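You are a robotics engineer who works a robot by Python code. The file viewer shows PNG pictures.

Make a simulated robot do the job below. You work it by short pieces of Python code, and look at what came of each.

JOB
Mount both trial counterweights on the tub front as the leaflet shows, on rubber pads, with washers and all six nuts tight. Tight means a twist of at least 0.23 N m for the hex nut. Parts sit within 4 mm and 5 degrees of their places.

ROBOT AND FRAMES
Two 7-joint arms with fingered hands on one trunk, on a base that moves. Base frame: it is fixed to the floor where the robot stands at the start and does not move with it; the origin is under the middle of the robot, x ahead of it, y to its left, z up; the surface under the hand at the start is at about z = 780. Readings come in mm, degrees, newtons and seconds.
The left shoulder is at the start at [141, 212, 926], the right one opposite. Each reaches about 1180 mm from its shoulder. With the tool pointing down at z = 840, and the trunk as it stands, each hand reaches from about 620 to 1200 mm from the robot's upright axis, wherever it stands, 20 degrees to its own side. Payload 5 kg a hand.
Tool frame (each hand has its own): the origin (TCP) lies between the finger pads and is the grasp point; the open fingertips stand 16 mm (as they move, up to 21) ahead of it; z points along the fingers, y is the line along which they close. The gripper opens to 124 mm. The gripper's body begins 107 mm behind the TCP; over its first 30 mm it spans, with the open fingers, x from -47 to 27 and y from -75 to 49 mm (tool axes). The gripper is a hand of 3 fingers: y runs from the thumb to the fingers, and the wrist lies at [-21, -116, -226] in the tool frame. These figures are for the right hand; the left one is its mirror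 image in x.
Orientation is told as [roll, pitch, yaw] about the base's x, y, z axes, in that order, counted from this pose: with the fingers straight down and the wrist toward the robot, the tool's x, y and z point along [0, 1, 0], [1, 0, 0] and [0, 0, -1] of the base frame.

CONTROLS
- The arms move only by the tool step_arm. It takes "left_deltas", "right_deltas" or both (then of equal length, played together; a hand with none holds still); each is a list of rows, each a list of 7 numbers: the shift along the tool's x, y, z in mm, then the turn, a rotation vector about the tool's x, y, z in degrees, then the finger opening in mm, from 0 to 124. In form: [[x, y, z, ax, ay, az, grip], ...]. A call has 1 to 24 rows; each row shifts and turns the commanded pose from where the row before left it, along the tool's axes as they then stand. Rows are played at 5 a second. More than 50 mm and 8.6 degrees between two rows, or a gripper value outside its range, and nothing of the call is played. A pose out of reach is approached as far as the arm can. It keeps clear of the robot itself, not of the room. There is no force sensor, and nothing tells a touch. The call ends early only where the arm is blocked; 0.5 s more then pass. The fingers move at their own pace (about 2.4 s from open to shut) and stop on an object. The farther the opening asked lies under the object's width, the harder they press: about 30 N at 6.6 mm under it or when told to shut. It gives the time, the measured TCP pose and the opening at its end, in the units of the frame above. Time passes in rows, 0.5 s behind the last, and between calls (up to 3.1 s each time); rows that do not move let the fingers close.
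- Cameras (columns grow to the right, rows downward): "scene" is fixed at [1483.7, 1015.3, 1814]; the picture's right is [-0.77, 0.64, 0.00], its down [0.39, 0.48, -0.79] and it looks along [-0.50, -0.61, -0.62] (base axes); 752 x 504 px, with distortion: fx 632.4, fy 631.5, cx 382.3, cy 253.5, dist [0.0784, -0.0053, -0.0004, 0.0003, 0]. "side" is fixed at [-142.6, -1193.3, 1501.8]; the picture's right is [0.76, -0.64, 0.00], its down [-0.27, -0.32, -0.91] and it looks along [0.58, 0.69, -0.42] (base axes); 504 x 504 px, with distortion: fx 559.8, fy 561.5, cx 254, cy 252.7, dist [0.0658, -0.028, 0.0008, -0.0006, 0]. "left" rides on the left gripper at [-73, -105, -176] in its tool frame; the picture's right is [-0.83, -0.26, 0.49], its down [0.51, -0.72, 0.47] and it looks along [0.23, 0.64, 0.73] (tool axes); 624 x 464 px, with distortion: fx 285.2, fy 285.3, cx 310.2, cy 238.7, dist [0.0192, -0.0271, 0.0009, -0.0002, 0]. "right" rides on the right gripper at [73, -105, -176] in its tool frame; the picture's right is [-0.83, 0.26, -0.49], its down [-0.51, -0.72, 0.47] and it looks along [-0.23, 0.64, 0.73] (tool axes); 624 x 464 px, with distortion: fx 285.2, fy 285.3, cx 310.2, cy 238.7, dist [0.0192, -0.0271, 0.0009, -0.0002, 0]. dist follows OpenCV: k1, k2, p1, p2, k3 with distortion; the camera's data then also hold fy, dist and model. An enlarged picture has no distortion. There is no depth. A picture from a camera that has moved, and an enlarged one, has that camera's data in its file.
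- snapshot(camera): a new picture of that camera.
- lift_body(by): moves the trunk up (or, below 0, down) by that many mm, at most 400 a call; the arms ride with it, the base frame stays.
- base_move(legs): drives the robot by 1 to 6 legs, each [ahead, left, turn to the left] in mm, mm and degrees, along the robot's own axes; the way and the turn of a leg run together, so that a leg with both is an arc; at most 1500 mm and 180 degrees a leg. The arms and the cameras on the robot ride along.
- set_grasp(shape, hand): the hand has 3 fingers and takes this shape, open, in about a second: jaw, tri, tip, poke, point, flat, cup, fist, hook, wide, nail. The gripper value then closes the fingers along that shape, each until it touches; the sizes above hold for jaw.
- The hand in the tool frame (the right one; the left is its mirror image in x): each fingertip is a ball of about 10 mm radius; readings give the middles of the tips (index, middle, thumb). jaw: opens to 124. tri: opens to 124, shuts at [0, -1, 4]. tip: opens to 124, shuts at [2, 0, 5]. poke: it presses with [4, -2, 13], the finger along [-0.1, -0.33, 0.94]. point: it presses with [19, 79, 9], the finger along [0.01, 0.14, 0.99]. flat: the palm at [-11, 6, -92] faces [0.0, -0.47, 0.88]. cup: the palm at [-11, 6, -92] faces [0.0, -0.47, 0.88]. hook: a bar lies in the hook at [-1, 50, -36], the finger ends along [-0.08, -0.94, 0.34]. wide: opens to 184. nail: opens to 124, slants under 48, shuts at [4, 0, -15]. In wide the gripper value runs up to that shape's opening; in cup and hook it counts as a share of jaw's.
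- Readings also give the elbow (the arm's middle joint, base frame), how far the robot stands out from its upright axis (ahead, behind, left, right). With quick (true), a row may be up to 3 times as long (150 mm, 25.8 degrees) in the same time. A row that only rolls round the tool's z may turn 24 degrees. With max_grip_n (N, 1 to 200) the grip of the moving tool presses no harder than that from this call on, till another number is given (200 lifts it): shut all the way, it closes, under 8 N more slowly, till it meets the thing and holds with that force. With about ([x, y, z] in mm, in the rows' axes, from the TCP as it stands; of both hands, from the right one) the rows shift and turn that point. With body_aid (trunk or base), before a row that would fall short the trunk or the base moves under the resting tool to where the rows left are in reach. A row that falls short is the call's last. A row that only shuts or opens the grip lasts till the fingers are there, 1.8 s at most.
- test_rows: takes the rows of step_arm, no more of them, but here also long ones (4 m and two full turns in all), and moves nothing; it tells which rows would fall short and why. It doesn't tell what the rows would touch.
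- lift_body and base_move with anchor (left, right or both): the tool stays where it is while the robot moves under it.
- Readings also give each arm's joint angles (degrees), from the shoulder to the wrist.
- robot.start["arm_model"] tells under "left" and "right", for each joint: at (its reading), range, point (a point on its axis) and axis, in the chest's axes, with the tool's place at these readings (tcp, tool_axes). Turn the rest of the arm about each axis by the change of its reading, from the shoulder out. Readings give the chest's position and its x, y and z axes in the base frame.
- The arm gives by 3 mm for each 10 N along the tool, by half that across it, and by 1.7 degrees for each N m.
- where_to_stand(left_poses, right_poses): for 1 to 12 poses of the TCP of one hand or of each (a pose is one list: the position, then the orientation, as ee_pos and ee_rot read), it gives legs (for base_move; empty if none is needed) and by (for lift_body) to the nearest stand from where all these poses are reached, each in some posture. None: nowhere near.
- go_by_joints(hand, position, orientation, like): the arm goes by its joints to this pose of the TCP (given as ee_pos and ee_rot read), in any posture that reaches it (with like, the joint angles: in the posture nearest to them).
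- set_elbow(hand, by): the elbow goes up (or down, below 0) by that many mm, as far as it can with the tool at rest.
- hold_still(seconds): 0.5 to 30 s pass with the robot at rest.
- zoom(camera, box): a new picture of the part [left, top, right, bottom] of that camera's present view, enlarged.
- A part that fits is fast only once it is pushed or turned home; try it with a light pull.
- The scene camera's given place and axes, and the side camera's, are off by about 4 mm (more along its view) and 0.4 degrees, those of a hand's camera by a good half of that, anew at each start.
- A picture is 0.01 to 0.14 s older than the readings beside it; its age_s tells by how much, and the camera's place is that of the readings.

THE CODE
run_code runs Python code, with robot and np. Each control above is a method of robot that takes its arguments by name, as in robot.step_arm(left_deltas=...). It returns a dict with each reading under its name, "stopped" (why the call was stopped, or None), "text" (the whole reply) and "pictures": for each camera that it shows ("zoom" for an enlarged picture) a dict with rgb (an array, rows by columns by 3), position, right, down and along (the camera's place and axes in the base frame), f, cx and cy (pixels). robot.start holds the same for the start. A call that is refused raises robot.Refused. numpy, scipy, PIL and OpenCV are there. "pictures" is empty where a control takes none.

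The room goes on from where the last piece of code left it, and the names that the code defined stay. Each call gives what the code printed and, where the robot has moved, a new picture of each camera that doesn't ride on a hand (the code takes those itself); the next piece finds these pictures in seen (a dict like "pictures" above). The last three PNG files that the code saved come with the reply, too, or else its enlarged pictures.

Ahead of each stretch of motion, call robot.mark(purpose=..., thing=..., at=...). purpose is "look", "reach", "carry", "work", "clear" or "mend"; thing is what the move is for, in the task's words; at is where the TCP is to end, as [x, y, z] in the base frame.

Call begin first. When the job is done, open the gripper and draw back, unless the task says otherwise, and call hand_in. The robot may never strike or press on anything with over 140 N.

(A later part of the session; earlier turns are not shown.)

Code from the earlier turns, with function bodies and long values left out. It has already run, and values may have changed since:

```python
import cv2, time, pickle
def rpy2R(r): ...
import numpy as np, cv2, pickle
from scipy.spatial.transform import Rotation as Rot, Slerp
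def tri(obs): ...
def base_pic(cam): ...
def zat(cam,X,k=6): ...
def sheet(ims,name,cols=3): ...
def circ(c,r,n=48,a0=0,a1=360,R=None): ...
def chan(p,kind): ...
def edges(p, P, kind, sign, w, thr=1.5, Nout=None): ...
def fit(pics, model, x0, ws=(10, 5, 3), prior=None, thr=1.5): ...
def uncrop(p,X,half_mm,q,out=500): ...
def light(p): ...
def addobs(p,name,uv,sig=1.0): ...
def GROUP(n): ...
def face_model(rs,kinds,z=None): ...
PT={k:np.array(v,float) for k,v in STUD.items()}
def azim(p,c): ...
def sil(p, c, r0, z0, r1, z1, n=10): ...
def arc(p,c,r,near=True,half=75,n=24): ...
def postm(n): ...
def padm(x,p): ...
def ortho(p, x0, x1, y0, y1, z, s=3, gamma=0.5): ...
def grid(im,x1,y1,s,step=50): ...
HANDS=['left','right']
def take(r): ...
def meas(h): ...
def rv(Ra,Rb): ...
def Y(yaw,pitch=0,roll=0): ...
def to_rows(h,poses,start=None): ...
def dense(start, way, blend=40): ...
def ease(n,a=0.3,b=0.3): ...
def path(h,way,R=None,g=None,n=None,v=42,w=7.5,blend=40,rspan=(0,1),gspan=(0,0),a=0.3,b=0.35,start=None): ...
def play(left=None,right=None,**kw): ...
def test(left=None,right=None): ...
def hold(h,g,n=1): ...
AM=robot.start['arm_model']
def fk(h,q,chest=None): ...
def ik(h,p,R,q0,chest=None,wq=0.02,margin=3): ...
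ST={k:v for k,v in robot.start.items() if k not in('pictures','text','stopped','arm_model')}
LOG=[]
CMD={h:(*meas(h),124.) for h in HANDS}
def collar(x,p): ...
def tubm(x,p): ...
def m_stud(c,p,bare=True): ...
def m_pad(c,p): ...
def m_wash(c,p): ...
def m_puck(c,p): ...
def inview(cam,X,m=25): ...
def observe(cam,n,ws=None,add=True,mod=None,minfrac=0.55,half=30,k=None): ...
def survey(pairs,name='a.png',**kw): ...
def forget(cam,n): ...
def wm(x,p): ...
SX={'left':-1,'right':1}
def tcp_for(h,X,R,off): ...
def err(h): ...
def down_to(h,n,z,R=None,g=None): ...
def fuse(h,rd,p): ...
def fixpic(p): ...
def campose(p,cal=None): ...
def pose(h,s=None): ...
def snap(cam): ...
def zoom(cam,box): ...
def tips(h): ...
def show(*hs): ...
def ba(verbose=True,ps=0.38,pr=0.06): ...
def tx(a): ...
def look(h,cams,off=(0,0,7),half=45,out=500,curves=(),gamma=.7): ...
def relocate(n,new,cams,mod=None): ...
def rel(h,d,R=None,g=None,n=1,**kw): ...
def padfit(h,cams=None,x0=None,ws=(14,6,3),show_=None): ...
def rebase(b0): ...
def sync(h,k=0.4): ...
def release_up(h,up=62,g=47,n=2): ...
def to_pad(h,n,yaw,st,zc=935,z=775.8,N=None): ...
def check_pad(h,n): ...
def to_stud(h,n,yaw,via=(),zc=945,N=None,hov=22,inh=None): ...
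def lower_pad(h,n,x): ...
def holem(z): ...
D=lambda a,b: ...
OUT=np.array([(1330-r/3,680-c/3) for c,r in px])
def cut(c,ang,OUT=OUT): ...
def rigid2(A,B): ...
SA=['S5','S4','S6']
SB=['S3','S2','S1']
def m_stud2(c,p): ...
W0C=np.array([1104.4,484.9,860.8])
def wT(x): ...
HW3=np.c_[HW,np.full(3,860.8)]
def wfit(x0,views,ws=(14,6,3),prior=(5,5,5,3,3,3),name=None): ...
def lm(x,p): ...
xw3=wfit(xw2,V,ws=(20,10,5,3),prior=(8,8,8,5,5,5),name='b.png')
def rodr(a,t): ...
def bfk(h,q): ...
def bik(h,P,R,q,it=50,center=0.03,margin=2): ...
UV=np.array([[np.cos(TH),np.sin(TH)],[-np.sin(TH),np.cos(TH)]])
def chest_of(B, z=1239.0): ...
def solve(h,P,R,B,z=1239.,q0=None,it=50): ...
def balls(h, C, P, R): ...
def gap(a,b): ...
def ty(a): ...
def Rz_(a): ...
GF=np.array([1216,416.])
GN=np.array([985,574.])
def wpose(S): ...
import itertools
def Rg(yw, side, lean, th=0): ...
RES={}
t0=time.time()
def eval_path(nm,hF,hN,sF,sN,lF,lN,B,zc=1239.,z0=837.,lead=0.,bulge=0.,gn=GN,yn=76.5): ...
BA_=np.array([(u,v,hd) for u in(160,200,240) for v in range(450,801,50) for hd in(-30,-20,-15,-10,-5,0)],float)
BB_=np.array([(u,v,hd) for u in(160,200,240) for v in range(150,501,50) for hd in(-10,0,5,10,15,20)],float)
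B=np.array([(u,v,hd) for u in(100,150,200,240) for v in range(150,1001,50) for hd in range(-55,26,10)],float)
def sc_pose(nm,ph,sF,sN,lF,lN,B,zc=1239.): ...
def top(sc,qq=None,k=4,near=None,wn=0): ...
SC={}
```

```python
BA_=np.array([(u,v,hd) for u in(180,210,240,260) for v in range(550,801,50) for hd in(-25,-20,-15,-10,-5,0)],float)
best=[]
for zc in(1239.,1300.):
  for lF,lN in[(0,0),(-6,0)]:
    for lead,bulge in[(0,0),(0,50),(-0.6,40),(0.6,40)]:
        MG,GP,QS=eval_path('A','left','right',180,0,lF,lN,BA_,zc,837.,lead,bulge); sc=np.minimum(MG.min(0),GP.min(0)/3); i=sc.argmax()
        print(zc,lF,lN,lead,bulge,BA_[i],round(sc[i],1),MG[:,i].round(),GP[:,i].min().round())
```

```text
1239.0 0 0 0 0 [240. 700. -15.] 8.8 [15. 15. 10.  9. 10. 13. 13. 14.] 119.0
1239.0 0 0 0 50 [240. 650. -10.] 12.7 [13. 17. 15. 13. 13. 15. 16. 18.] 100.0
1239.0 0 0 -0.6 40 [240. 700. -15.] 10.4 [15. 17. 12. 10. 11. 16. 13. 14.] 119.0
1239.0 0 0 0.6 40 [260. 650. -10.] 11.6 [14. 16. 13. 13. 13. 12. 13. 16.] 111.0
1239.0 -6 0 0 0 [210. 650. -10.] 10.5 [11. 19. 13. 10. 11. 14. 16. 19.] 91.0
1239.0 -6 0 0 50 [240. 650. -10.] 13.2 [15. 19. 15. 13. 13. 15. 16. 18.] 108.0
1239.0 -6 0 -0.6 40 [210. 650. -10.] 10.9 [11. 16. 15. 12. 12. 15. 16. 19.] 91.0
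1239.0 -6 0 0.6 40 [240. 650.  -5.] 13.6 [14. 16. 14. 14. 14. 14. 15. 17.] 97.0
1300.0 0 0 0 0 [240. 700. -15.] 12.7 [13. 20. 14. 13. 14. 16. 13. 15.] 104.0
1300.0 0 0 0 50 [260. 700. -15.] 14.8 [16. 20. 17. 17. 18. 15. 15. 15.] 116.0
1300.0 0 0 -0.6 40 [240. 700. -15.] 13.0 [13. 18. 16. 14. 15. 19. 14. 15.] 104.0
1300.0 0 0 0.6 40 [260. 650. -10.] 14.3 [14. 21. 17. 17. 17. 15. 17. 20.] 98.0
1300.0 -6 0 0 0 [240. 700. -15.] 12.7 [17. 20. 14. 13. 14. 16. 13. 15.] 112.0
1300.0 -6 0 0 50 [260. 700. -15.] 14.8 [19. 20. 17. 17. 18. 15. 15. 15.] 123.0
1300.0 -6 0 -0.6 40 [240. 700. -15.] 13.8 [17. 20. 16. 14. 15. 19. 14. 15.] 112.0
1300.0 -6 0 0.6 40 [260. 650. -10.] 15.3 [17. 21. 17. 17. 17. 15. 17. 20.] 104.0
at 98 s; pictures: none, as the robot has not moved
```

```python
def stance_now():
    cR=np.array(ST['chest axes']).T; hd=np.degrees(np.arctan2(cR[1,1],cR[0,1]))-90
    return np.array([*(UV@np.array(ST['robot x, y, heading'][:2])),hd])
def remap(poses,Bfrom,Bto):
    Q=Rz_(Bto[2]-Bfrom[2]); a=np.r_[np.array(Bfrom[:2])@UV,0]; b=np.r_[np.array(Bto[:2])@UV,0]
    return [(Q@(p-a)+b,Q@R,g) for p,R,g in poses]
def carry(hands,c0,c1,th,dz,n,bulge=0.,zramp=0.22,u=None):
    # hands: {h:(p,R,g)} commanded poses; the load's centre goes c0->c1 (xy), turning th, rising dz early
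    out={h:[] for h in hands}; c0=np.r_[c0[:2],0]; c1=np.r_[c1[:2],0]; u=ease(n,0.3,0.3) if u is None else u
    for i,s in enumerate(u):
        f=min(1,(i+1)/n/zramp); f=f*f*(3-2*f); Q=Rz_(th*s); c=c0+(c1-c0)*s+np.r_[UV[0],0]*bulge*4*s*(1-s)+[0,0,dz*f]
        for h,(p,R,g) in hands.items(): out[h].append((c+Q@(p-c0),Q@R,g))
    return out
def test2(L,R,maxn=24):
    n=max(len(L),len(R)); L=L+[L[-1]]*(n-len(L)); R=R+[R[-1]]*(n-len(R))
    r=robot.test_rows(left_deltas=to_rows('left',L),right_deltas=to_rows('right',R)); return r['text']
BN=stance_now(); print(BN)
th,Q,t=wpose(SA); c1=Q@W0C[:2]+t
for BA in([240,650,-10.],[240,700,-15.],[230,620,-8.],[220,650,-15.]):
    G={'left':(np.r_[GF,837],Rg(9,180,0),124),'right':(np.r_[GN,837],Rg(76.5,0,0),80)}
    st={'left':(np.array([1122,517,930.]),Y(-125),100),'right':remap([CMD['right']],BN,BA)[0]}
    L=[st['left'],((st['left'][0]+G['left'][0])/2+[0,0,50],Y(-150),100),(G['left'][0]+[0,0,70],G['left'][1],100),G['left']]
    R=[st['right'],(np.array([950,250,990.]),Y(25),80),(G['right'][0]+[0,0,100],G['right'][1],80),G['right']]
    C=carry(G,W0C,c1,th,95,16,50,u=np.linspace(0,1,17)[1:]**1.2)
    L+=C['left']+[(C['left'][-1][0]-[0,0,68],*C['left'][-1][1:])]; R+=C['right']+[(C['right'][-1][0]-[0,0,68],*C['right'][-1][1:])]
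    try: print(BA,test2(remap(L,BA,BN),remap(R,BA,BN)).split('\nleft fingertips')[0])
    except robot.Refused as e: print(e)
```

```text
[132.14 354.78 -19.57]
[240, 650, -10.0] every row is in reach
[240, 700, -15.0] every row is in reach
[230, 620, -8.0] every row is in reach
[220, 650, -15.0] every row is in reach
at 98 s; pictures: scene, side
```

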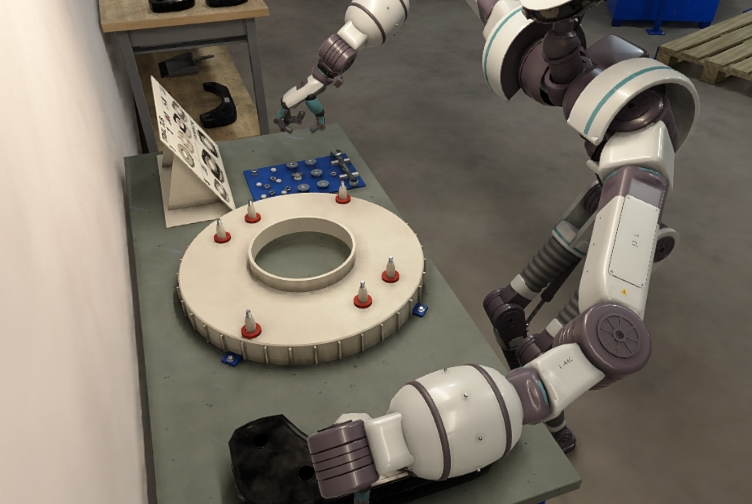

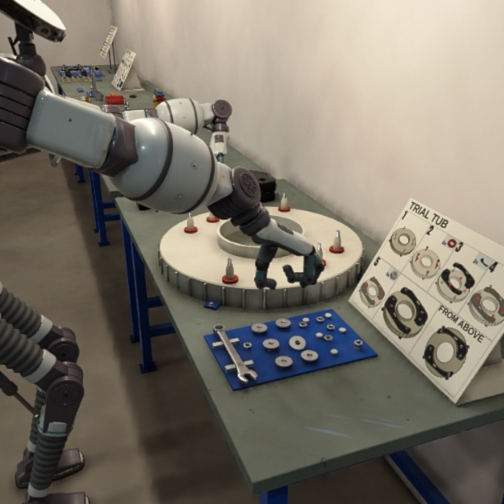

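```python
robot.mark(purpose='mend',thing='upper trial counterweight',at=[1122,517,930])
p,R,g=CMD['left']; q=p+[0,0,-10.5]
A=path('left',[q],n=2)+[(q,R,96.)]*3; A+=path('left',[[q[0],q[1],925]],start=A[-1],v=25)
Bq=path('right',[CMD['right'][0]+[0,0,35]],n=len(A))
r=play(A,Bq); show()
xw4=wfit(xw3,[('left',3),('scene',0)],name='b.png')
r=take(robot.set_grasp(shape='wide',hand='left')); CMD['left']=(CMD['left'][0],CMD['left'][1],184.)
r=take(robot.set_grasp(shape='jaw',hand='right')); CMD['right']=(CMD['right'][0],CMD['right'][1],124.)
def leg_to(Bt):
    Bn=stance_now(); dth=Bt[2]-Bn[2]; d=(np.array(Bt[:2])-Bn[:2])@UV; d=Rz_(-Bn[2]-dth/2)[:2,:2]@d
    k=np.sinc(np.radians(dth)/2/np.pi); return [float(d[0]/k),float(d[1]/k),float(dth)]
BA=[235,650,-10.]; lg=leg_to(BA); print(lg)
robot.mark(purpose='reach',thing='upper trial counterweight',at=[1216,416,837])
r=take(robot.base_move(legs=[lg],anchor='left')); print(r['text'])
for h in HANDS: sync(h,1.0)
show(); print(stance_now())
```

```text
left p [1122.1  516.5  924.4] rpy [   0.1   -0.  -125.1] dp [-0.11 -0.75 -0.58] dr [-0.07 -0.06 -0.06] g 98.2 tips [[-8.0, 57.3, 5.3], [15.4, 58.8, 5.8], [0.5, -59.4, 3.5]] q [89, 51, -43, 58, 99, -108, -99] elb [778.0, 700.0, 1094.0]
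right p [ 590.8 -440.   964.8] rpy [ -0.   -0.3 -34.9] dp [ 0.31  0.14 -0.33] dr [ 0.08 -0.07  0.  ] g 48.2 tips [[3.0, 33.9, -15.3], [-13.1, -4.1, -57.4], [3.0, -34.9, -15.9]] q [39, 111, -33, 121, 62, -36, 60] elb [89.0, -360.0, 1390.0]
stop 40 t 100.3 chest [295.2, 271.1, 1239.9] base [243.5, 289.9, -19.6]
weight [1108.88  483.96  861.57    0.04    0.01   -0.54] 46 46 holes [[1218.7, 358.8, 861.5], [1192.9, 463.1, 861.5], [857.5, 579.6, 861.7]]
[127.41436563633751, 285.8752125802068, 9.57288589331138]
t: 108.9
left_ee_pos: [1123.5, 519.6, 923.3]
left_ee_rot: [-0.3, -0.2, -125.2]
left_grip_width: 184.1
left_shape: wide
left_fingertips: [[-7.9, 100.9, -19.0], [15.8, 101.7, -17.9], [-0.1, -102.7, -20.0]]
left_joint angles: [83.8, 35.9, -49.6, 94.5, 98.0, -94.1, -63.5]
left_elbow: [934.8, 923.6, 1022.0]
right_ee_pos: [905.7, -126.9, 965.2]
right_ee_rot: [-0.2, -0.2, -25.3]
right_grip_width: 117.1
right_shape: jaw
right_fingertips: [[8.6, 71.9, 4.1], [-16.0, 72.2, 4.9], [0.1, -71.7, 2.6]]
right_joint angles: [39.3, 111.3, -32.5, 120.7, 62.6, -36.4, 60.4]
right_elbow: [393.7, -131.0, 1390.1]
trunk travel left (down, up): [-424.0, 139.0]
robot x, y, heading: [436.7, 539.5, -10.4]
stands out: [810.0, 261.0, 568.0, 750.0]
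chest position: [494.0, 527.0, 1239.0]
chest axes: [[0.8696, -0.1547, -0.4689], [0.1749, 0.9846, -0.0005], [0.4618, -0.0816, 0.8832]]
left p [1123.2  519.   923.4] rpy [  -0.3   -0.2 -125.2] dp [0. 0. 0.] dr [0. 0. 0.] g 184.1 tips [[-7.9, 100.9, -19.0], [15.8, 101.7, -17.9], [-0.1, -102.7, -20.0]] q [84, 36, -50, 94, 98, -94, -64] elb [935.0, 924.0, 1022.0]
right p [ 905.2 -126.7  965.3] rpy [ -0.1  -0.3 -25.3] dp [ 0. -0.  0.] dr [ 0.  0. -0.] g 117.1 tips [[8.6, 71.9, 4.1], [-16.0, 72.2, 4.9], [0.1, -71.7, 2.6]] q [39, 111, -32, 121, 63, -36, 60] elb [394.0, -131.0, 1390.0]
stop 43 t 108.9 chest [494.0, 527.0, 1239.0] base [436.7, 539.5, -10.4]
[230.42 654.73 -10.07]
at 109 s; pictures: scene, side, b.png
```

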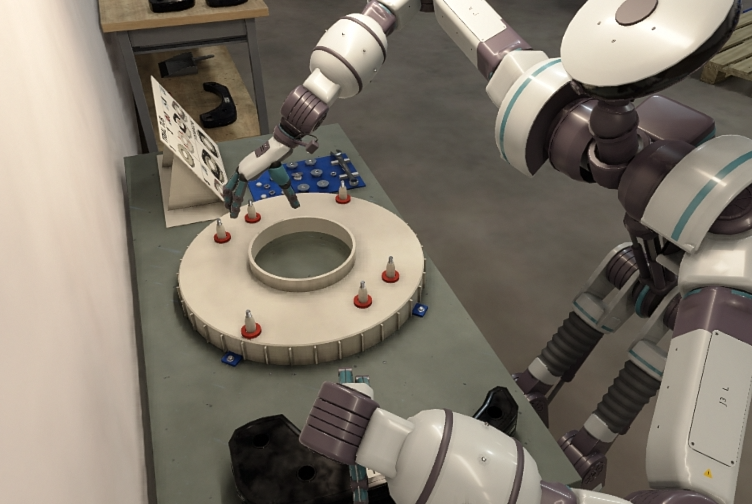

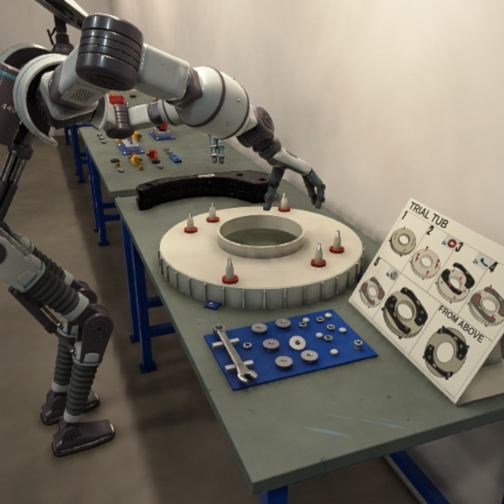

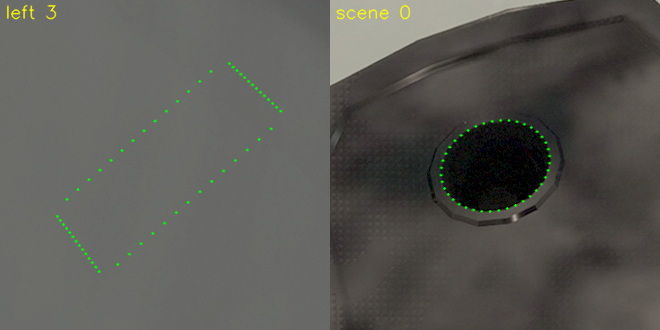

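```python
xw=wfit(np.array([1108.9,483.8,860.8,0,0,-0.55]),[('scene',0),('scene',1),('side',2),('left',3),('left',2)],prior=(5,5,0.3,.05,.05,3),name='b.png')
T,Q=wT(xw)
print(cut(GF,9),cut(GN,76.5))
def grasp_tcp(h,G,R,z,T):
    # put the middle between the fingers' line and the thumb on the grasp point
    P=T(np.r_[G,860.8]); P[2]=z; return P-R[:,0]*SX[h]*(-1.8)
RF=Rg(9,180,0,xw[5]); RN=Rg(76.5,0,0,xw[5])
PF=grasp_tcp('left',GF,RF,880,T); PN=grasp_tcp('right',GN,RN,885,T)
Bq=path('right',[[900,250,985],PN+[0,0,90],PN],RN,80,blend=[150,70],rspan=(0,0.85),v=48,w=8); 
A=path('left',[PF+[-10,10,50],PF],RF,166,blend=50,n=16,rspan=(0,0.85))
print(len(A),len(Bq),test(A,Bq))
```

```text
weight [1109.28  485.11  862.25   -0.29   -0.16   -0.53] 170 218 holes [[1219.1, 360.0, 863.2], [1193.3, 464.3, 862.6], [857.9, 580.7, 861.0]]
[(np.float64(-71.6), np.float64(4.6)), (np.float64(71.5), np.float64(-4.2))] [(np.float64(-22.5), np.float64(5.6)), (np.float64(26.4), np.float64(-5.2))]
16 22 every row is in reach
left fingertips at the last pose, as now bent (base frame): [[1119.0, 409.0, 900.0], [1121.0, 385.0, 899.0], [1322.0, 431.0, 901.0]]
right fingertips at the last pose, as now bent (base frame): [[997.0, 647.0, 882.0], [1021.0, 641.0, 881.0], [971.0, 506.0, 883.0]]
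at 112 s; pictures: scene, side, b.png
```

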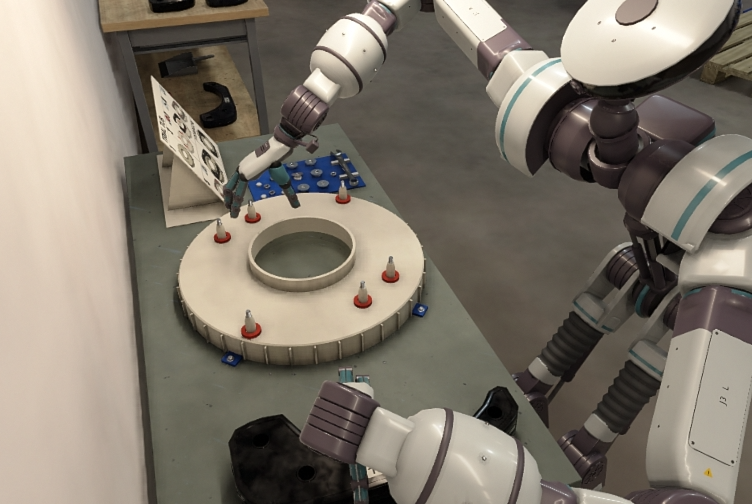

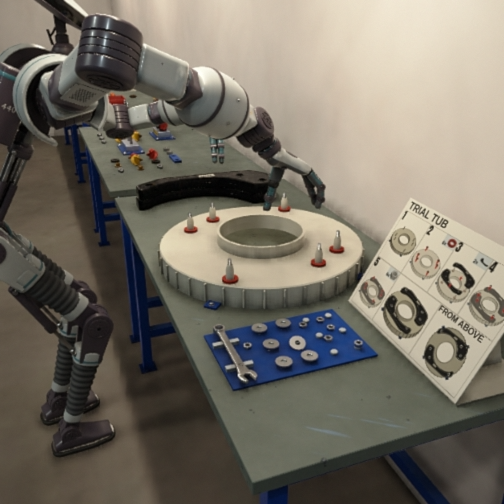

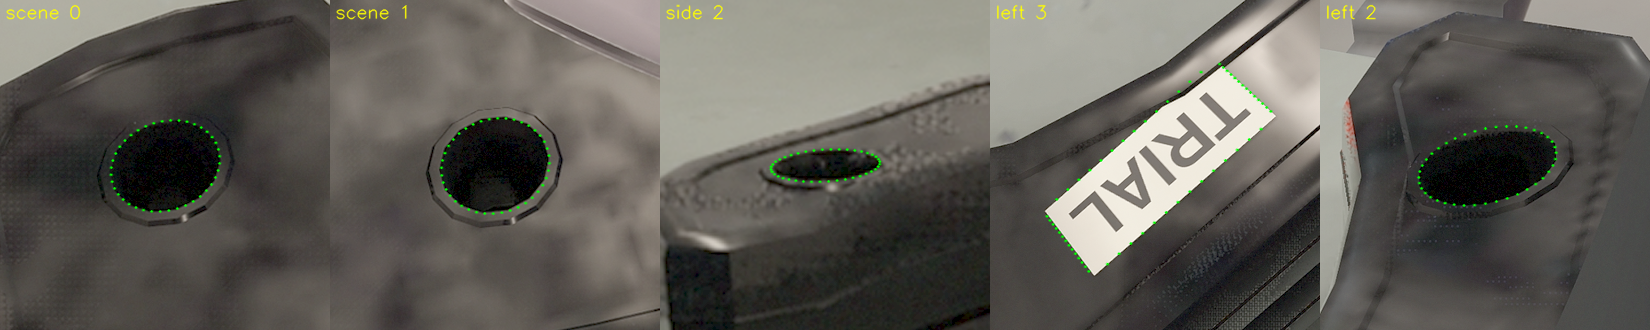

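```python
xw=np.array([1108.7,484.0,860.8,0,0,-0.55]); T,Q=wT(xw); GN=np.array([985.5,576.])
PF=grasp_tcp('left',GF,RF,872,T); PN=grasp_tcp('right',GN,RN,885,T)
Bq=path('right',[[900,250,985],PN+[0,0,90],PN],RN,76,blend=[150,70],rspan=(0,0.85),v=48,w=8)
A=path('left',[PF+[-10,10,50],PF],RF,164,blend=50,n=16,rspan=(0,0.85))
robot.mark(purpose='reach',thing='upper trial counterweight',at=list(PF-[0,0,45]))
r=play(A,Bq); show()
OUT3=np.c_[OUT,np.full(len(OUT),858.)]
dense_out=np.vstack([a+np.linspace(0,1,6,endpoint=False)[:,None]*(b-a) for a,b in zip(OUT3,np.roll(OUT3,-1,0))])
sheet(look('left',['left','scene','side'],half=130,off=(0,0,5),gamma=.5,curves=[T(dense_out)])+look('right',['right','scene','side'],half=80,off=(0,0,15),gamma=.5,curves=[T(dense_out)]),'a.png')
```

```text
left p [1218.8  414.7  872.3] rpy [  -0.1   -0.2 -171.4] dp [-0.54 -1.13  0.25] dr [0.02 0.23 0.08] g 164.2 tips [[-7.5, 90.5, -10.3], [15.8, 92.1, -8.8], [-0.7, -94.0, -10.4]] q [105, 12, -80, 51, 108, -107, -119] elb [1015.0, 714.0, 1126.0]
right p [988.2 577.6 885. ] rpy [ 0.1 -0.1 75.9] dp [-0.77  0.88  0.05] dr [ 0.14  0.03 -0.1 ] g 76.0 tips [[8.7, 46.4, 6.0], [-15.6, 47.8, 5.6], [-0.6, -49.1, 3.7]] q [75, 23, -58, 118, 64, -79, -9] elb [788.0, 100.0, 938.0]
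stop 44 t 117.8 chest [494.8, 527.0, 1237.2] base [436.7, 539.5, -10.4]
at 118 s; pictures: scene, side, a.png
```

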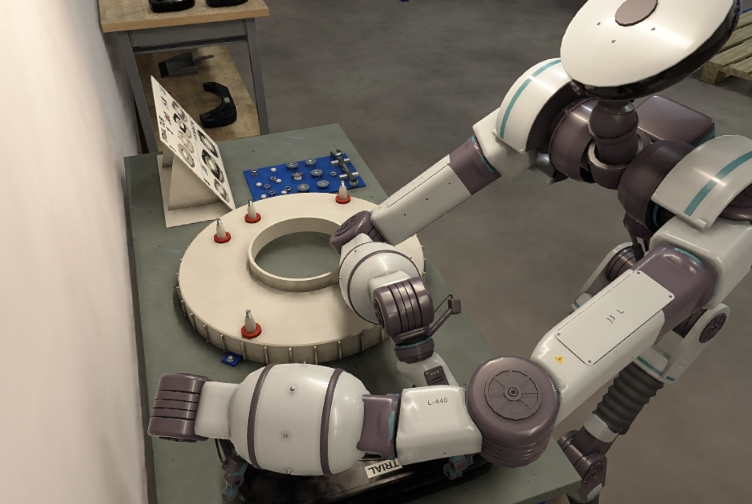

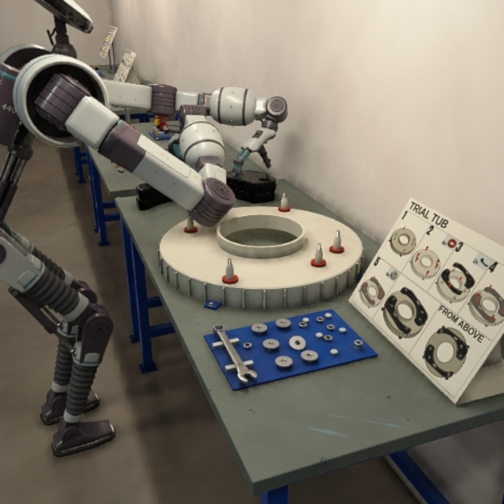

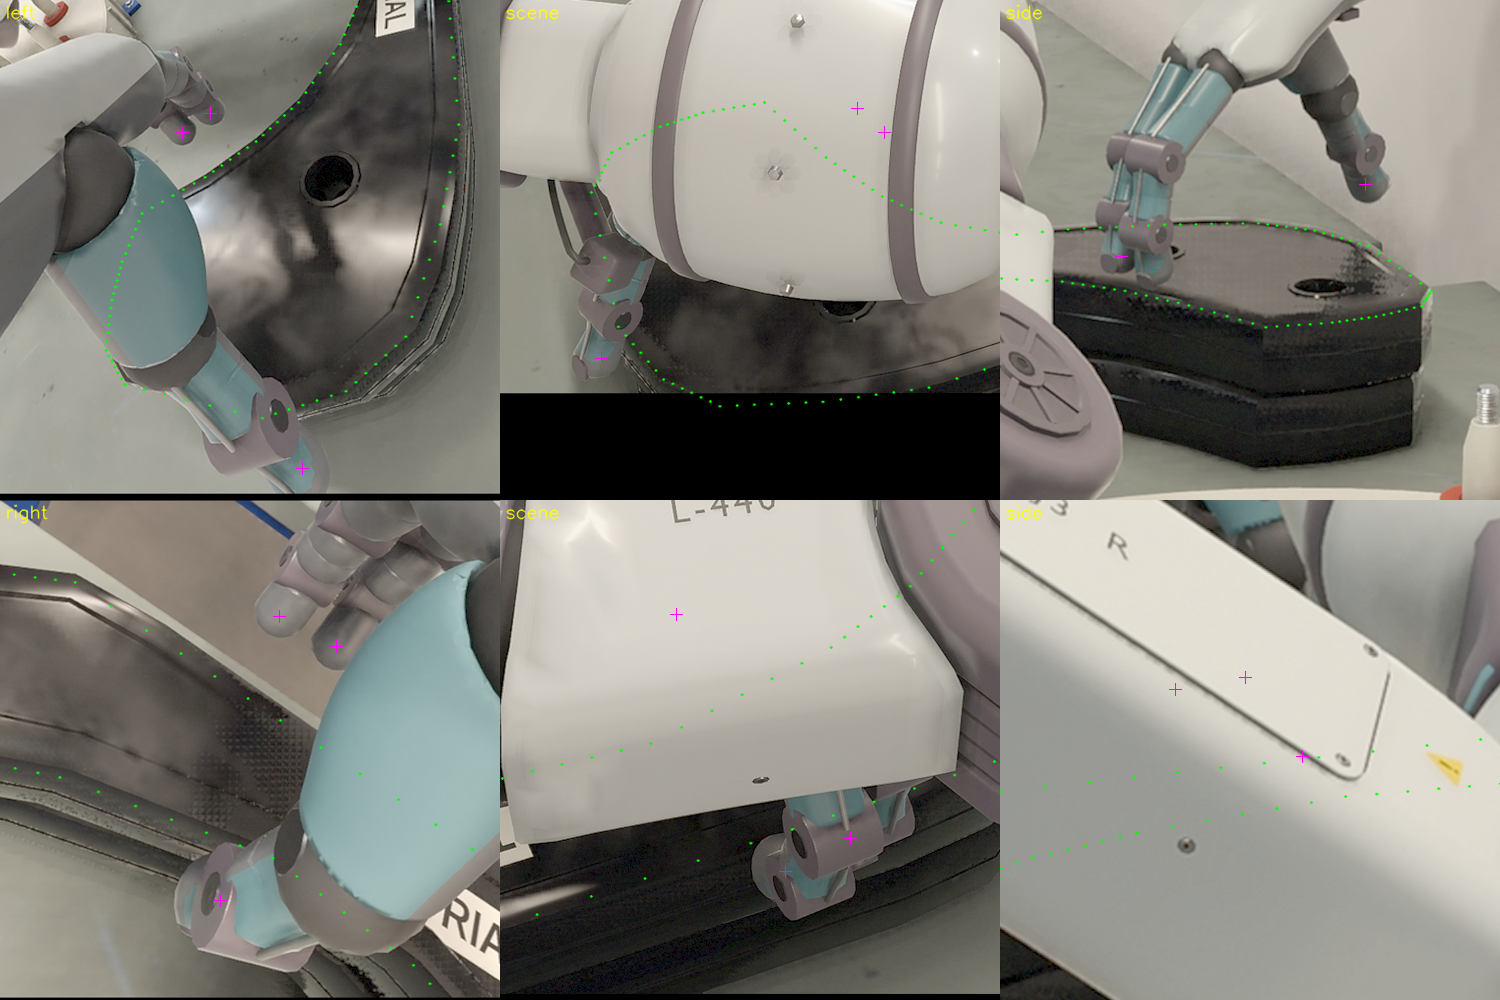

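```python
def nullv(h,q):
    p,Q,C,A=bfk(h,np.array([q],float)); J=np.concatenate([np.cross(A,(p[:,None]-C)/300),A],2)[0].T
    n=np.linalg.svd(J)[2][-1]; return n*np.sign(n[1]+1e-9)
rows=[];seenq=set()
for rd in LOG:
    for h in HANDS:
        q=np.array(rd[h+'_joint angles']); k=(h,)+tuple((q/6).round())
        if k in seenq: continue
        seenq.add(k); n=nullv(h,q); rows.append((h,q,n))
M=np.array([np.r_[n*np.radians(q),-n] for h,q,n in rows]); u,s,vt=np.linalg.svd(M); print(len(rows),s.round(3))
for v in vt[-2:]: print(v[:7]/abs(v[:7]).max(),np.degrees(v[7:]/v[:7]))
mid=np.array(AM['left']['range']).mean(1); hw=np.ptp(np.array(AM['left']['range']),axis=1)/2
for h,q,n in rows: print(h[0],q.round().astype(int),n.round(2),round(float(n@((q-mid)/hw**2)*100),2))
```

```text
42 [8.23 4.48 2.1  1.32 0.97 0.78 0.67 0.38 0.3  0.14 0.08 0.07 0.   0.  ]
[-0.  0.  0. -1. -0.  0.  0.] [ 118.02 1358.4  -153.78  -31.87  121.76 -135.58  132.14]
[ 0. -0. -0. -1.  0. -0. -0.] [ 126.94   87.8  -103.43  103.02  551.76 -113.32   41.79]
l [132  61 -68 106  60 -95  63] [ 0.56  0.11 -0.73 -0.    0.22  0.27  0.15] 0.44
r [  47   77   29  109   50 -108   58] [-0.71  0.28  0.44  0.    0.3   0.26  0.24] 0.03
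l [127  63 -69 109  57 -90  66] [ 0.57  0.1  -0.73 -0.    0.19  0.25  0.16] 0.45
r [  42   71   30  112   44 -107   58] [-0.65  0.36  0.3   0.    0.37  0.31  0.34] 0.01
l [128  63 -70 110  56 -90  67] [ 0.58  0.09 -0.73 -0.    0.19  0.25  0.17] 0.46
l [129  62 -69 109  57 -92  65] [ 0.57  0.1  -0.73 -0.    0.2   0.26  0.17] 0.45
l [128  62 -68 108  58 -92  65] [ 0.57  0.1  -0.73 -0.    0.2   0.26  0.16] 0.45
r [  44   72   31  111   45 -108   57] [-0.67  0.34  0.33  0.    0.36  0.3   0.32] 0.01
r [  41   69   32  112   42 -106   56] [-0.64  0.37  0.27  0.    0.38  0.32  0.36] 0.0
l [128  63 -70 108  58 -90  65] [ 0.57  0.1  -0.73 -0.    0.2   0.25  0.16] 0.46
r [  43   71   32  111   44 -108   56] [-0.67  0.35  0.32  0.    0.37  0.3   0.33] 0.01
l [  92   48  -39   97   42 -101   50] [ 0.37  0.31 -0.65 -0.    0.41  0.28  0.32] 0.07
r [  50   68    9  103   38 -108   54] [-0.23  0.51 -0.24  0.    0.54  0.35  0.46] -0.08
l [  92   48  -39   97   42 -100   50] [ 0.37  0.31 -0.65 -0.    0.4   0.28  0.32] 0.07
l [ 82  38 -48  94  36 -81  44] [ 0.4   0.28 -0.67 -0.    0.33  0.27  0.37] 0.07
r [ 74  39 -43 109  28 -95  57] [ 0.4   0.33 -0.61  0.    0.35  0.23  0.43] 0.03
l [ 78  37 -48  93  33 -77  44] [ 0.4   0.28 -0.67 -0.    0.31  0.25  0.39] 0.08
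r [ 70  38 -44 107  25 -90  58] [ 0.4   0.33 -0.62  0.    0.33  0.2   0.44] 0.05
l [ 68  53 -43  87  57 -54   8] [ 0.41  0.26 -0.73 -0.    0.23  0.33  0.26] 0.08
r [ 57  58 -27  81  27 -77  70] [ 0.31  0.32 -0.72  0.    0.35  0.18  0.36] 0.1
l [ 67  55 -46 134  36 -92  63] [ 0.52  0.29 -0.65 -0.    0.16  0.26  0.36] 0.09
r [ 82  29 -46  93  27 -89  50] [ 0.36  0.3  -0.62  0.    0.41  0.22  0.42] 0.04
l [ 62  55 -48 132  30 -86  64] [ 0.53  0.27 -0.66 -0.    0.13  0.22  0.38] 0.11
r [ 78  29 -48  91  25 -84  51] [ 0.37  0.29 -0.64  0.    0.38  0.2   0.43] 0.06
l [ 49  70 -42 120  30 -68  70] [ 0.57  0.21 -0.72 -0.    0.04  0.15  0.29] 0.15
r [ 37  96 -24 130  49 -57  69] [-0.73  0.17  0.62 -0.   -0.01  0.15  0.16] 0.06
l [ 65  62 -44 137  63 -67  14] [ 0.55  0.27 -0.67 -0.    0.04  0.36  0.19] 0.03
l [ 60  62 -48 135  58 -62  12] [ 0.56  0.24 -0.68 -0.    0.01  0.32  0.23] 0.04
l [ 49 100 -63 127  97 -17 -36] [-0.74  0.06  0.64  0.    0.12  0.15 -0.06] -0.11
l [ 79  14 -64 119  44 -85  24] [ 0.51  0.25 -0.5  -0.    0.26  0.41  0.43] -0.1
l [ 76  16 -67 118  40 -80  23] [ 0.52  0.22 -0.52 -0.    0.23  0.38  0.46] -0.05
l [ 79  38 -48 123  72 -81  -1] [ 0.46  0.33 -0.59 -0.    0.22  0.5   0.16] -0.14
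r [ 38 108 -34 120  57 -37  63] [-0.69  0.31  0.4  -0.   -0.1   0.34  0.37] 0.17
l [  84   49  -44   55   98 -103 -104] [ 0.28  0.19 -0.74  0.    0.51  0.28 -0.04] 0.17
r [ 38 108 -34 120  57 -37  63] [-0.69  0.31  0.41 -0.   -0.1   0.34  0.37] 0.17
l [  85   50  -46   55   99 -103 -104] [ 0.29  0.18 -0.74  0.    0.5   0.28 -0.04] 0.18
r [ 38 108 -34 120  57 -37  63] [-0.69  0.31  0.41 -0.   -0.1   0.34  0.37] 0.17
l [  89   51  -43   58   99 -108  -99] [ 0.3   0.2  -0.74  0.    0.49  0.29 -0.05] 0.15
r [ 39 111 -33 121  62 -36  60] [-0.66  0.37  0.33 -0.   -0.06  0.42  0.37] 0.21
l [ 84  36 -50  94  98 -94 -64] [ 0.39  0.27 -0.65  0.    0.38  0.45 -0.06] -0.02
l [ 105   12  -80   51  108 -107 -119] [ 0.29  0.05 -0.69  0.    0.59  0.29 -0.1 ] 0.37
r [ 75  23 -58 118  64 -79  -9] [ 0.48  0.28 -0.55  0.    0.25  0.51  0.25] -0.17
at 118 s; pictures: none, as the robot has not moved
```

```python
def chest_now():
    U,_,Vt=np.linalg.svd(np.array(ST['chest axes']).T); return np.array(ST['chest position']),U@Vt
def sim(h,q,poses,W=np.ones(7),kc=0.,sub=3,chest=None,lim=3.):
    cp,cR=chest or chest_now(); rg=np.array(AM[h]['range']); q=np.array([q],float); out=[]; Wi=np.diag(1/np.asarray(W,float))
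    for P,R,g in poses:
        Pl=cR.T@(P-cp); Rl=cR.T@R
        for k in range(sub+2):
            p,Q,C,A=bfk(h,q); e=np.r_[(Pl-p[0])/300,Rot.from_matrix(Rl@Q[0].T).as_rotvec()]/max(1,sub-k)
            J=np.concatenate([np.cross(A,(p[:,None]-C)/300),A],2)[0].T; w=1/np.asarray(W,float); 
            for _ in range(3):
                Ji=(w[:,None]*J.T)@np.linalg.inv((J*w)@J.T+1e-5*np.eye(6)); g0=-kc*np.radians(q[0]-mid)*(k<sub); d=np.degrees(Ji@(e-J@g0)+g0)
                bad=((q[0]+d<rg[:,0]+lim)&(d<0))|((q[0]+d>rg[:,1]-lim)&(d>0))
                if not bad.any(): break
                w=np.where(bad,w*1e-4,w)
            q=q+d
        p,Q,C,A=bfk(h,q); out.append((q[0].copy(),C[0]@cR.T+cp,np.linalg.norm(p[0]-Pl)))
    return out
for kc in(0,0.003,0.01,0.03):
    print(kc,sim('right',LOG[-2]['right_joint angles'],Bq,kc=kc)[-1][0].round(),sim('left',LOG[-2]['left_joint angles'],A+[A[-1]]*6,kc=kc)[-1][0].round())
print(ST['right_joint angles'],ST['left_joint angles'])
```

```text
0 [-77. 144.  90. 121.  75. -48.  -0.] [ 101.   11.  -71.   51.  100. -111. -118.]
0.003 [-62. 152.  74. 118.  79. -39.   6.] [ 101.   11.  -70.   51.   98. -112. -118.]
0.01 [-62. 151.  75. 118.  79. -40.   6.] [ 101.   11.  -70.   51.   99. -112. -118.]
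0.03 [ 75.  22. -57. 118.  64. -80. -10.] [ 103.   12.  -77.   51.  104. -109. -119.]
[75.3, 22.6, -58.2, 117.5, 63.9, -79.2, -9.0] [104.9, 12.1, -80.2, 50.8, 107.6, -107.2, -119.2]
at 118 s; pictures: none, as the robot has not moved
```

```python
for v in vt[-5:-2]: print((v[:7]/abs(v[:7]).max()).round(2),np.degrees(v[7:]/v[:7]).round())
MV=[]
prev=robot.start
for rd in LOG:
    if np.linalg.norm(np.array(rd['chest position'])-prev['chest position'])<6:
        for h in HANDS:
            a,b=np.array(prev[h+'_ee_pos']),np.array(rd[h+'_ee_pos']); Ra,Rb=rpy2R(prev[h+'_ee_rot']),rpy2R(rd[h+'_ee_rot'])
            if np.linalg.norm(a-b)>25:
                n=int(np.clip(max(np.linalg.norm(a-b)/28,np.linalg.norm(rv(Ra,Rb))/5,5),5,22)); r_=np.radians(rv(Ra,Rb))
                U,_,Vt=np.linalg.svd(np.array(rd['chest axes']).T)
                MV.append((h,np.array(prev[h+'_joint angles']),np.array(rd[h+'_joint angles']),[(a+(b-a)*s+[0,0,(60 if np.linalg.norm((a-b)[:2])>100 else 0)*4*s*(1-s)],Rot.from_rotvec(r_*s).as_matrix()@Ra,0) for s in ease(n)],(np.array(rd['chest position']),U@Vt)))
    prev=rd
print(len(MV))
for h,qa,qb,ps,ch in MV:
    o=[]
    for kc in(0,0.01,0.03,0.1):
        q=sim(h,qa,ps,kc=kc,chest=ch,sub=2)[-1][0]; o.append(round(float((q-qb)@nullv(h,qb))))
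    print(h[0],len(ps),qa.round().astype(int),qb.round().astype(int),o)
```

```text
[ 0.09  1.   -0.23 -0.    0.7  -0.42 -0.62] [-217.   69.   55.  -32.   26. -135.  112.]
[-0.43  0.99  0.07  0.   -1.    0.33  0.42] [ 105.  136. -248.  -40.   99. -288.   87.]
[ 0.2   0.79  0.25  0.    0.52  1.   -0.34] [-327.  -81. -317.  -39.  -56.    1.  -14.]
33
l 11 [ 139   33  -48  100   66 -115   52] [132  61 -68 106  60 -95  63] [-25, -24, -35, -45]
r 12 [ 52 102  29 106 100 -86  22] [  47   77   29  109   50 -108   58] [-8, -10, -4, -4]
l 5 [132  61 -68 106  60 -95  63] [127  63 -69 109  57 -90  66] [2, -7, -23, -56]
r 5 [  47   77   29  109   50 -108   58] [  42   71   30  112   44 -107   58] [0, -2, -5, -13]
l 5 [128  63 -70 110  56 -90  67] [129  62 -69 109  57 -92  65] [1, -8, -24, -56]
r 5 [  42   71   30  112   43 -106   58] [  44   74   30  112   45 -107   58] [0, -2, -6, 12]
l 5 [128  62 -68 108  58 -92  65] [127  64 -71 109  56 -88  66] [-2, -11, -26, -59]
r 5 [  44   72   31  111   45 -108   57] [  41   69   32  112   42 -106   56] [0, -2, -6, -15]
l 5 [127  64 -71 109  56 -88  66] [128  63 -70 108  58 -90  65] [1, -8, -24, -57]
r 5 [  40   69   32  112   42 -106   56] [  43   71   32  111   44 -108   56] [0, -2, -6, 13]
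l 9 [  92   48  -39   97   42 -100   50] [ 82  38 -48  94  36 -81  44] [0, -7, -17, -35]
r 20 [  50   68   10  103   38 -108   54] [ 74  39 -43 109  28 -95  57] [-12, -15, -21, -36]
l 5 [ 82  38 -48  94  36 -81  44] [ 78  37 -48  93  33 -77  44] [1, -3, -11, -28]
r 5 [ 74  39 -43 109  28 -95  57] [ 70  38 -44 107  25 -90  58] [1, -3, -10, -27]
l 7 [ 78  38 -48  93  33 -77  44] [ 68  53 -43  87  57 -54   8] [2, -3, -12, -26]
r 17 [ 70  38 -44 107  25 -90  58] [ 57  58 -27  81  27 -77  70] [0, -13, -31, -53]
l 11 [ 68  53 -43  87  57 -54   8] [ 67  55 -46 134  36 -92  63] [-3, -10, -19, -32]
r 20 [ 57  58 -27  81  28 -77  70] [ 82  29 -46  93  27 -89  50] [-1, -12, -27, -44]
l 5 [ 67  55 -46 134  36 -92  63] [ 62  55 -48 132  30 -86  64] [1, -3, -10, -27]
r 5 [ 82  29 -46  93  27 -89  50] [ 78  29 -48  91  25 -84  51] [0, -4, -12, -29]
l 7 [ 62  55 -48 132  30 -86  64] [ 49  70 -42 120  30 -68  70] [1, -5, -16, -38]
r 15 [ 78  29 -48  91  25 -84  51] [ 37  96 -24 130  49 -57  69] [-2, 36, 23, 17]
l 13 [ 49  70 -42 120  30 -68  70] [ 65  62 -44 137  63 -67  14] [2, -3, -10, -15]
l 5 [ 65  62 -44 137  63 -67  14] [ 60  62 -48 135  58 -62  12] [-1, -3, -6, -12]
l 10 [ 60  62 -48 135  58 -62  12] [ 49 100 -63 127  97 -17 -36] [7, 12, 17, 21]
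l 22 [ 49 101 -62 128  98 -18 -36] [ 79  14 -64 119  44 -85  24] [45, 33, 15, -11]
l 5 [ 79  14 -64 119  44 -85  24] [ 76  16 -67 118  40 -80  23] [-1, -3, -7, -15]
l 9 [ 76  16 -67 118  40 -80  23] [ 79  38 -48 123  72 -81  -1] [1, -1, -5, -7]
l 19 [ 79  38 -48 123  72 -81  -1] [  84   49  -44   55   98 -103 -104] [-4, -12, -23, -16]
l 5 [  85   50  -46   55   99 -103 -104] [  89   51  -43   58   99 -108  -99] [2, -4, -2, 25]
r 5 [ 38 108 -34 120  57 -37  63] [ 39 111 -33 121  62 -36  60] [0, -2, -4, -9]
l 9 [ 84  36 -50  94  98 -94 -64] [ 105   12  -80   51  108 -107 -119] [-16, -13, -3, -3]
r 22 [ 39 111 -32 121  63 -36  60] [ 75  23 -58 118  64 -79  -9] [-100, -73, -4, -3]
at 118 s; pictures: none, as the robot has not moved
```

```python
def raise_elbow(h,q,by,chest=None):
    cp,cR=chest or chest_now(); q=np.array(q,float); p0,Q0,C,A=bfk(h,q[None]); P=cp+cR@p0[0]; R=cR@Q0[0]; z0=(cp+cR@C[0,3])[2]; rg=np.array(AM[h]['range'])
    if abs(by)<1: return q
    for i in range(400):
        n=nullv(h,q); z=(cp+cR@bfk(h,q[None])[2][0,3])[2]
        if (z-z0-by)*np.sign(by)>=0: break
        dz=(cp+cR@bfk(h,(q+n)[None])[2][0,3])[2]-z; q2=sim(h,q+n*np.sign(dz*by),[(P,R,0)],sub=1,chest=(cp,cR))[0][0]
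        if np.minimum(q2-rg[:,0],rg[:,1]-q2).min()<3.5: break
        q=q2
    return q
OBST=[]
def room_gap(b,extra=()):
    # clearance of the arm's spheres (without hand and camera) from bench, tub, studs, leaflet, wall
    C,r=b[0][:,:9],b[1][:9]; uv=C[...,:2]@UV.T; z=C[...,2]; g=[]
    g.append(np.hypot(np.maximum(507-uv[...,0],0),np.maximum(z-781,0)))
    d=np.linalg.norm(C[...,:2]-[860,-46],axis=-1); g.append(np.hypot(np.maximum(d-295,0),np.maximum(z-905,0)))
    g.append(1230-uv[...,0])
    for s in np.linspace(0,1,9):
        for t in np.linspace(0,1,6): g.append(np.linalg.norm(C-(np.array([858,-392,783])+s*np.array([-141,-392,0])+t*np.array([140,-53,265])),axis=-1))
    for X in extra: g.append(np.linalg.norm(C-X,axis=-1))
    return (np.min(g,0)-r).min(1)
def report(paths,q0,chest=None,extra=(),verbose=False):
    bs={};txt=''
    for h,ps in paths.items():
        o=sim(h,q0[h],ps,chest=chest); Qs=np.array([a[0] for a in o]); C=np.array([a[1] for a in o]); rg=np.array(AM[h]['range'])
        bs[h]=balls(h,C,np.array([p[0] for p in ps]),np.array([p[1] for p in ps])); m=np.minimum(Qs-rg[:,0],rg[:,1]-Qs)
        txt+=' | %s margin %d (j%d) room %d dq %.1f err %.1f end %s'%(h,m.min(),m.min(0).argmin()+1,room_gap(bs[h],extra).min(),abs(np.diff(np.vstack([q0[h],Qs]),axis=0)).max(),max(a[2] for a in o),Qs[-1].round().astype(int).tolist())
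        if verbose: print(np.c_[Qs,C[:,3]].round().astype(int))
    if len(bs)==2: txt+=' | gap %d'%gap(*bs.values()).min()
    return txt
th,Qq,t=rigid2(T(HW3),[PT[n] for n in SA]); c0=xw[:2]; c1=Qq@c0+t; print(th,c1)
G={'left':(np.r_[PF[:2],830],RF,0),'right':(np.r_[PN[:2],837.5],RN,0)}
C=carry(G,c0,c1,th,100,40,50)
paths={h:path(h,[G[h][0]],n=5)+C[h]+path(h,[C[h][-1][0]-[0,0,68]],start=C[h][-1],n=6) for h in HANDS}
for by in(0,60,100,150,200):
    q0={'left':ST['left_joint angles'],'right':raise_elbow('right',ST['right_joint angles'],by)}
    print(by,q0['right'].round(),report(paths,q0))
for by in(40,80):
    q0['left']=raise_elbow('left',ST['left_joint angles'],by); print('L',by,report({'left':paths['left']},q0))
```

```text
90.78076079173816 [724.36  64.5 ]
0 [ 75.  23. -58. 118.  64. -79.  -9.]  | left margin 8 (j6) room 50 dq 7.2 err 0.0 end [96, 8, -92, 120, 44, -69, 44] | right margin 13 (j4) room -53 dq 5.7 err 0.0 end [50, 104, -51, 126, 103, -92, -153] | gap 84
60 [ 84.  27. -68. 118.  68. -70.  -5.]  | left margin 8 (j6) room 50 dq 7.2 err 0.0 end [96, 8, -92, 120, 44, -69, 44] | right margin 11 (j6) room 4 dq 5.1 err 0.0 end [68, 102, -65, 126, 101, -97, -152] | gap 84
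100 [ 91.  29. -76. 118.  71. -64.  -2.]  | left margin 8 (j6) room 50 dq 7.2 err 0.0 end [96, 8, -92, 120, 44, -69, 44] | right margin 8 (j6) room 45 dq 5.0 err 0.0 end [79, 101, -74, 126, 100, -100, -152] | gap 84
150 [ 99.  30. -84. 118.  73. -57.   0.]  | left margin 8 (j6) room 50 dq 7.2 err 0.0 end [96, 8, -92, 120, 44, -69, 44] | right margin 5 (j6) room 82 dq 5.2 err 0.0 end [90, 101, -84, 126, 99, -102, -152] | gap 84
200 [106.  30. -92. 118.  75. -51.   3.]  | left margin 8 (j6) room 50 dq 7.2 err 0.0 end [96, 8, -92, 120, 44, -69, 44] | right margin 3 (j6) room 103 dq 5.4 err 0.0 end [100, 101, -93, 126, 98, -104, -151] | gap 84
L 40  | left margin 14 (j6) room 50 dq 10.4 err 0.0 end [118, 5, -108, 120, 46, -52, 62]
L 80  | left margin 3 (j5) room 50 dq 15.3 err 30.8 end [158, -19, -139, 120, 161, 20, -18]
at 118 s; pictures: none, as the robot has not moved
```

```python
robot.mark(purpose='reach',thing='upper trial counterweight',at=[float(PN[0]),float(PN[1]),838])
r=take(robot.set_elbow(hand='right',by=90)); show('right')
for h in HANDS: sync(h,0.4)
A=path('left',[np.r_[PF[:2],830.5]+1.2*RF[:,1]],RF,158,n=6,gspan=(0.3,1)); Bq=path('right',[np.r_[PN[:2],838]+1.0*RN[:,1]],RN,66,n=6,gspan=(0.3,1))
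r=play(A,Bq,max_grip_n=200); show()
r=play(hold('left',0.,9),hold('right',0.,9),max_grip_n=200); show()
Z0={h:pose(h) for h in HANDS}
sheet(look('left',['left','side'],half=110,off=(0,0,0),gamma=.5,curves=[T(dense_out)])+look('right',['right'],half=80,off=(0,0,0),gamma=.5,curves=[T(dense_out)]),'a.png')
xw1=wfit(xw,[('left',1),('left',3),('right',2),('side',0),('scene',1)],name='b.png')
```

```text
right p [987.7 577.6 885.1] rpy [-0.1 -0.  75.9] dp [-1.26  0.97  0.07] dr [ 0.   -0.07 -0.08] g 76.0 tips [[8.7, 46.4, 6.0], [-15.6, 47.8, 5.6], [-0.6, -49.1, 3.7]] q [89, 28, -73, 118, 70, -66, -3] elb [822.0, 54.0, 1023.0]
stop 45 t 119.0 chest [494.7, 527.1, 1237.5] base [436.6, 539.5, -10.4]
left p [1219.7  415.6  833.9] rpy [   0.1    0.9 -171.3] dp [ 1.48 -0.03  3.43] dr [ 0.08 -0.93  0.18] g 159.0 tips [[-7.9, 88.8, -7.5], [15.6, 89.4, -5.6], [0.1, -89.4, -7.9]] q [102, 12, -80, 50, 105, -105, -121] elb [1009.0, 712.0, 1107.0]
right p [988.2 577.3 838.8] rpy [-0.  -0.1 75.9] dp [-0.94 -0.39  0.79] dr [ 0.13 -0.04 -0.07] g 65.5 tips [[8.9, 42.2, 5.3], [-15.8, 43.4, 4.3], [-0.2, -44.5, 4.0]] q [85, 28, -75, 116, 67, -63, -5] elb [807.0, 59.0, 1001.0]
stop 46 t 120.5 chest [494.3, 526.1, 1238.8] base [436.7, 539.5, -10.4]
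left p [1220.  415.  833.] rpy [  -0.1    0.8 -171.7] dp [ 1.87 -0.65  2.47] dr [ 0.21 -0.75 -0.19] g 149.2 tips [[-8.5, 84.4, -5.6], [16.3, 78.9, -0.3], [0.6, -82.9, -4.7]] q [103, 11, -80, 49, 105, -105, -121] elb [1015.0, 710.0, 1108.0]
right p [988.3 577.2 838.4] rpy [ 0.  -0.2 76. ] dp [-0.88 -0.48  0.42] dr [ 0.16 -0.02 -0.02] g 47.6 tips [[8.3, 37.2, 5.3], [-15.5, 35.4, 6.1], [-0.4, -33.1, 3.5]] q [85, 28, -75, 116, 67, -63, -6] elb [807.0, 59.0, 1001.0]
stop 47 t 123.8 chest [494.7, 525.8, 1238.6] base [436.7, 539.5, -10.4]
weight [1108.3   484.08  860.33   -1.01    0.6    -0.59] 141 180 holes [[1218.0, 358.9, 861.4], [1192.3, 463.2, 859.8], [857.1, 580.0, 861.3]]
at 124 s; pictures: scene, side, a.png, b.png
```

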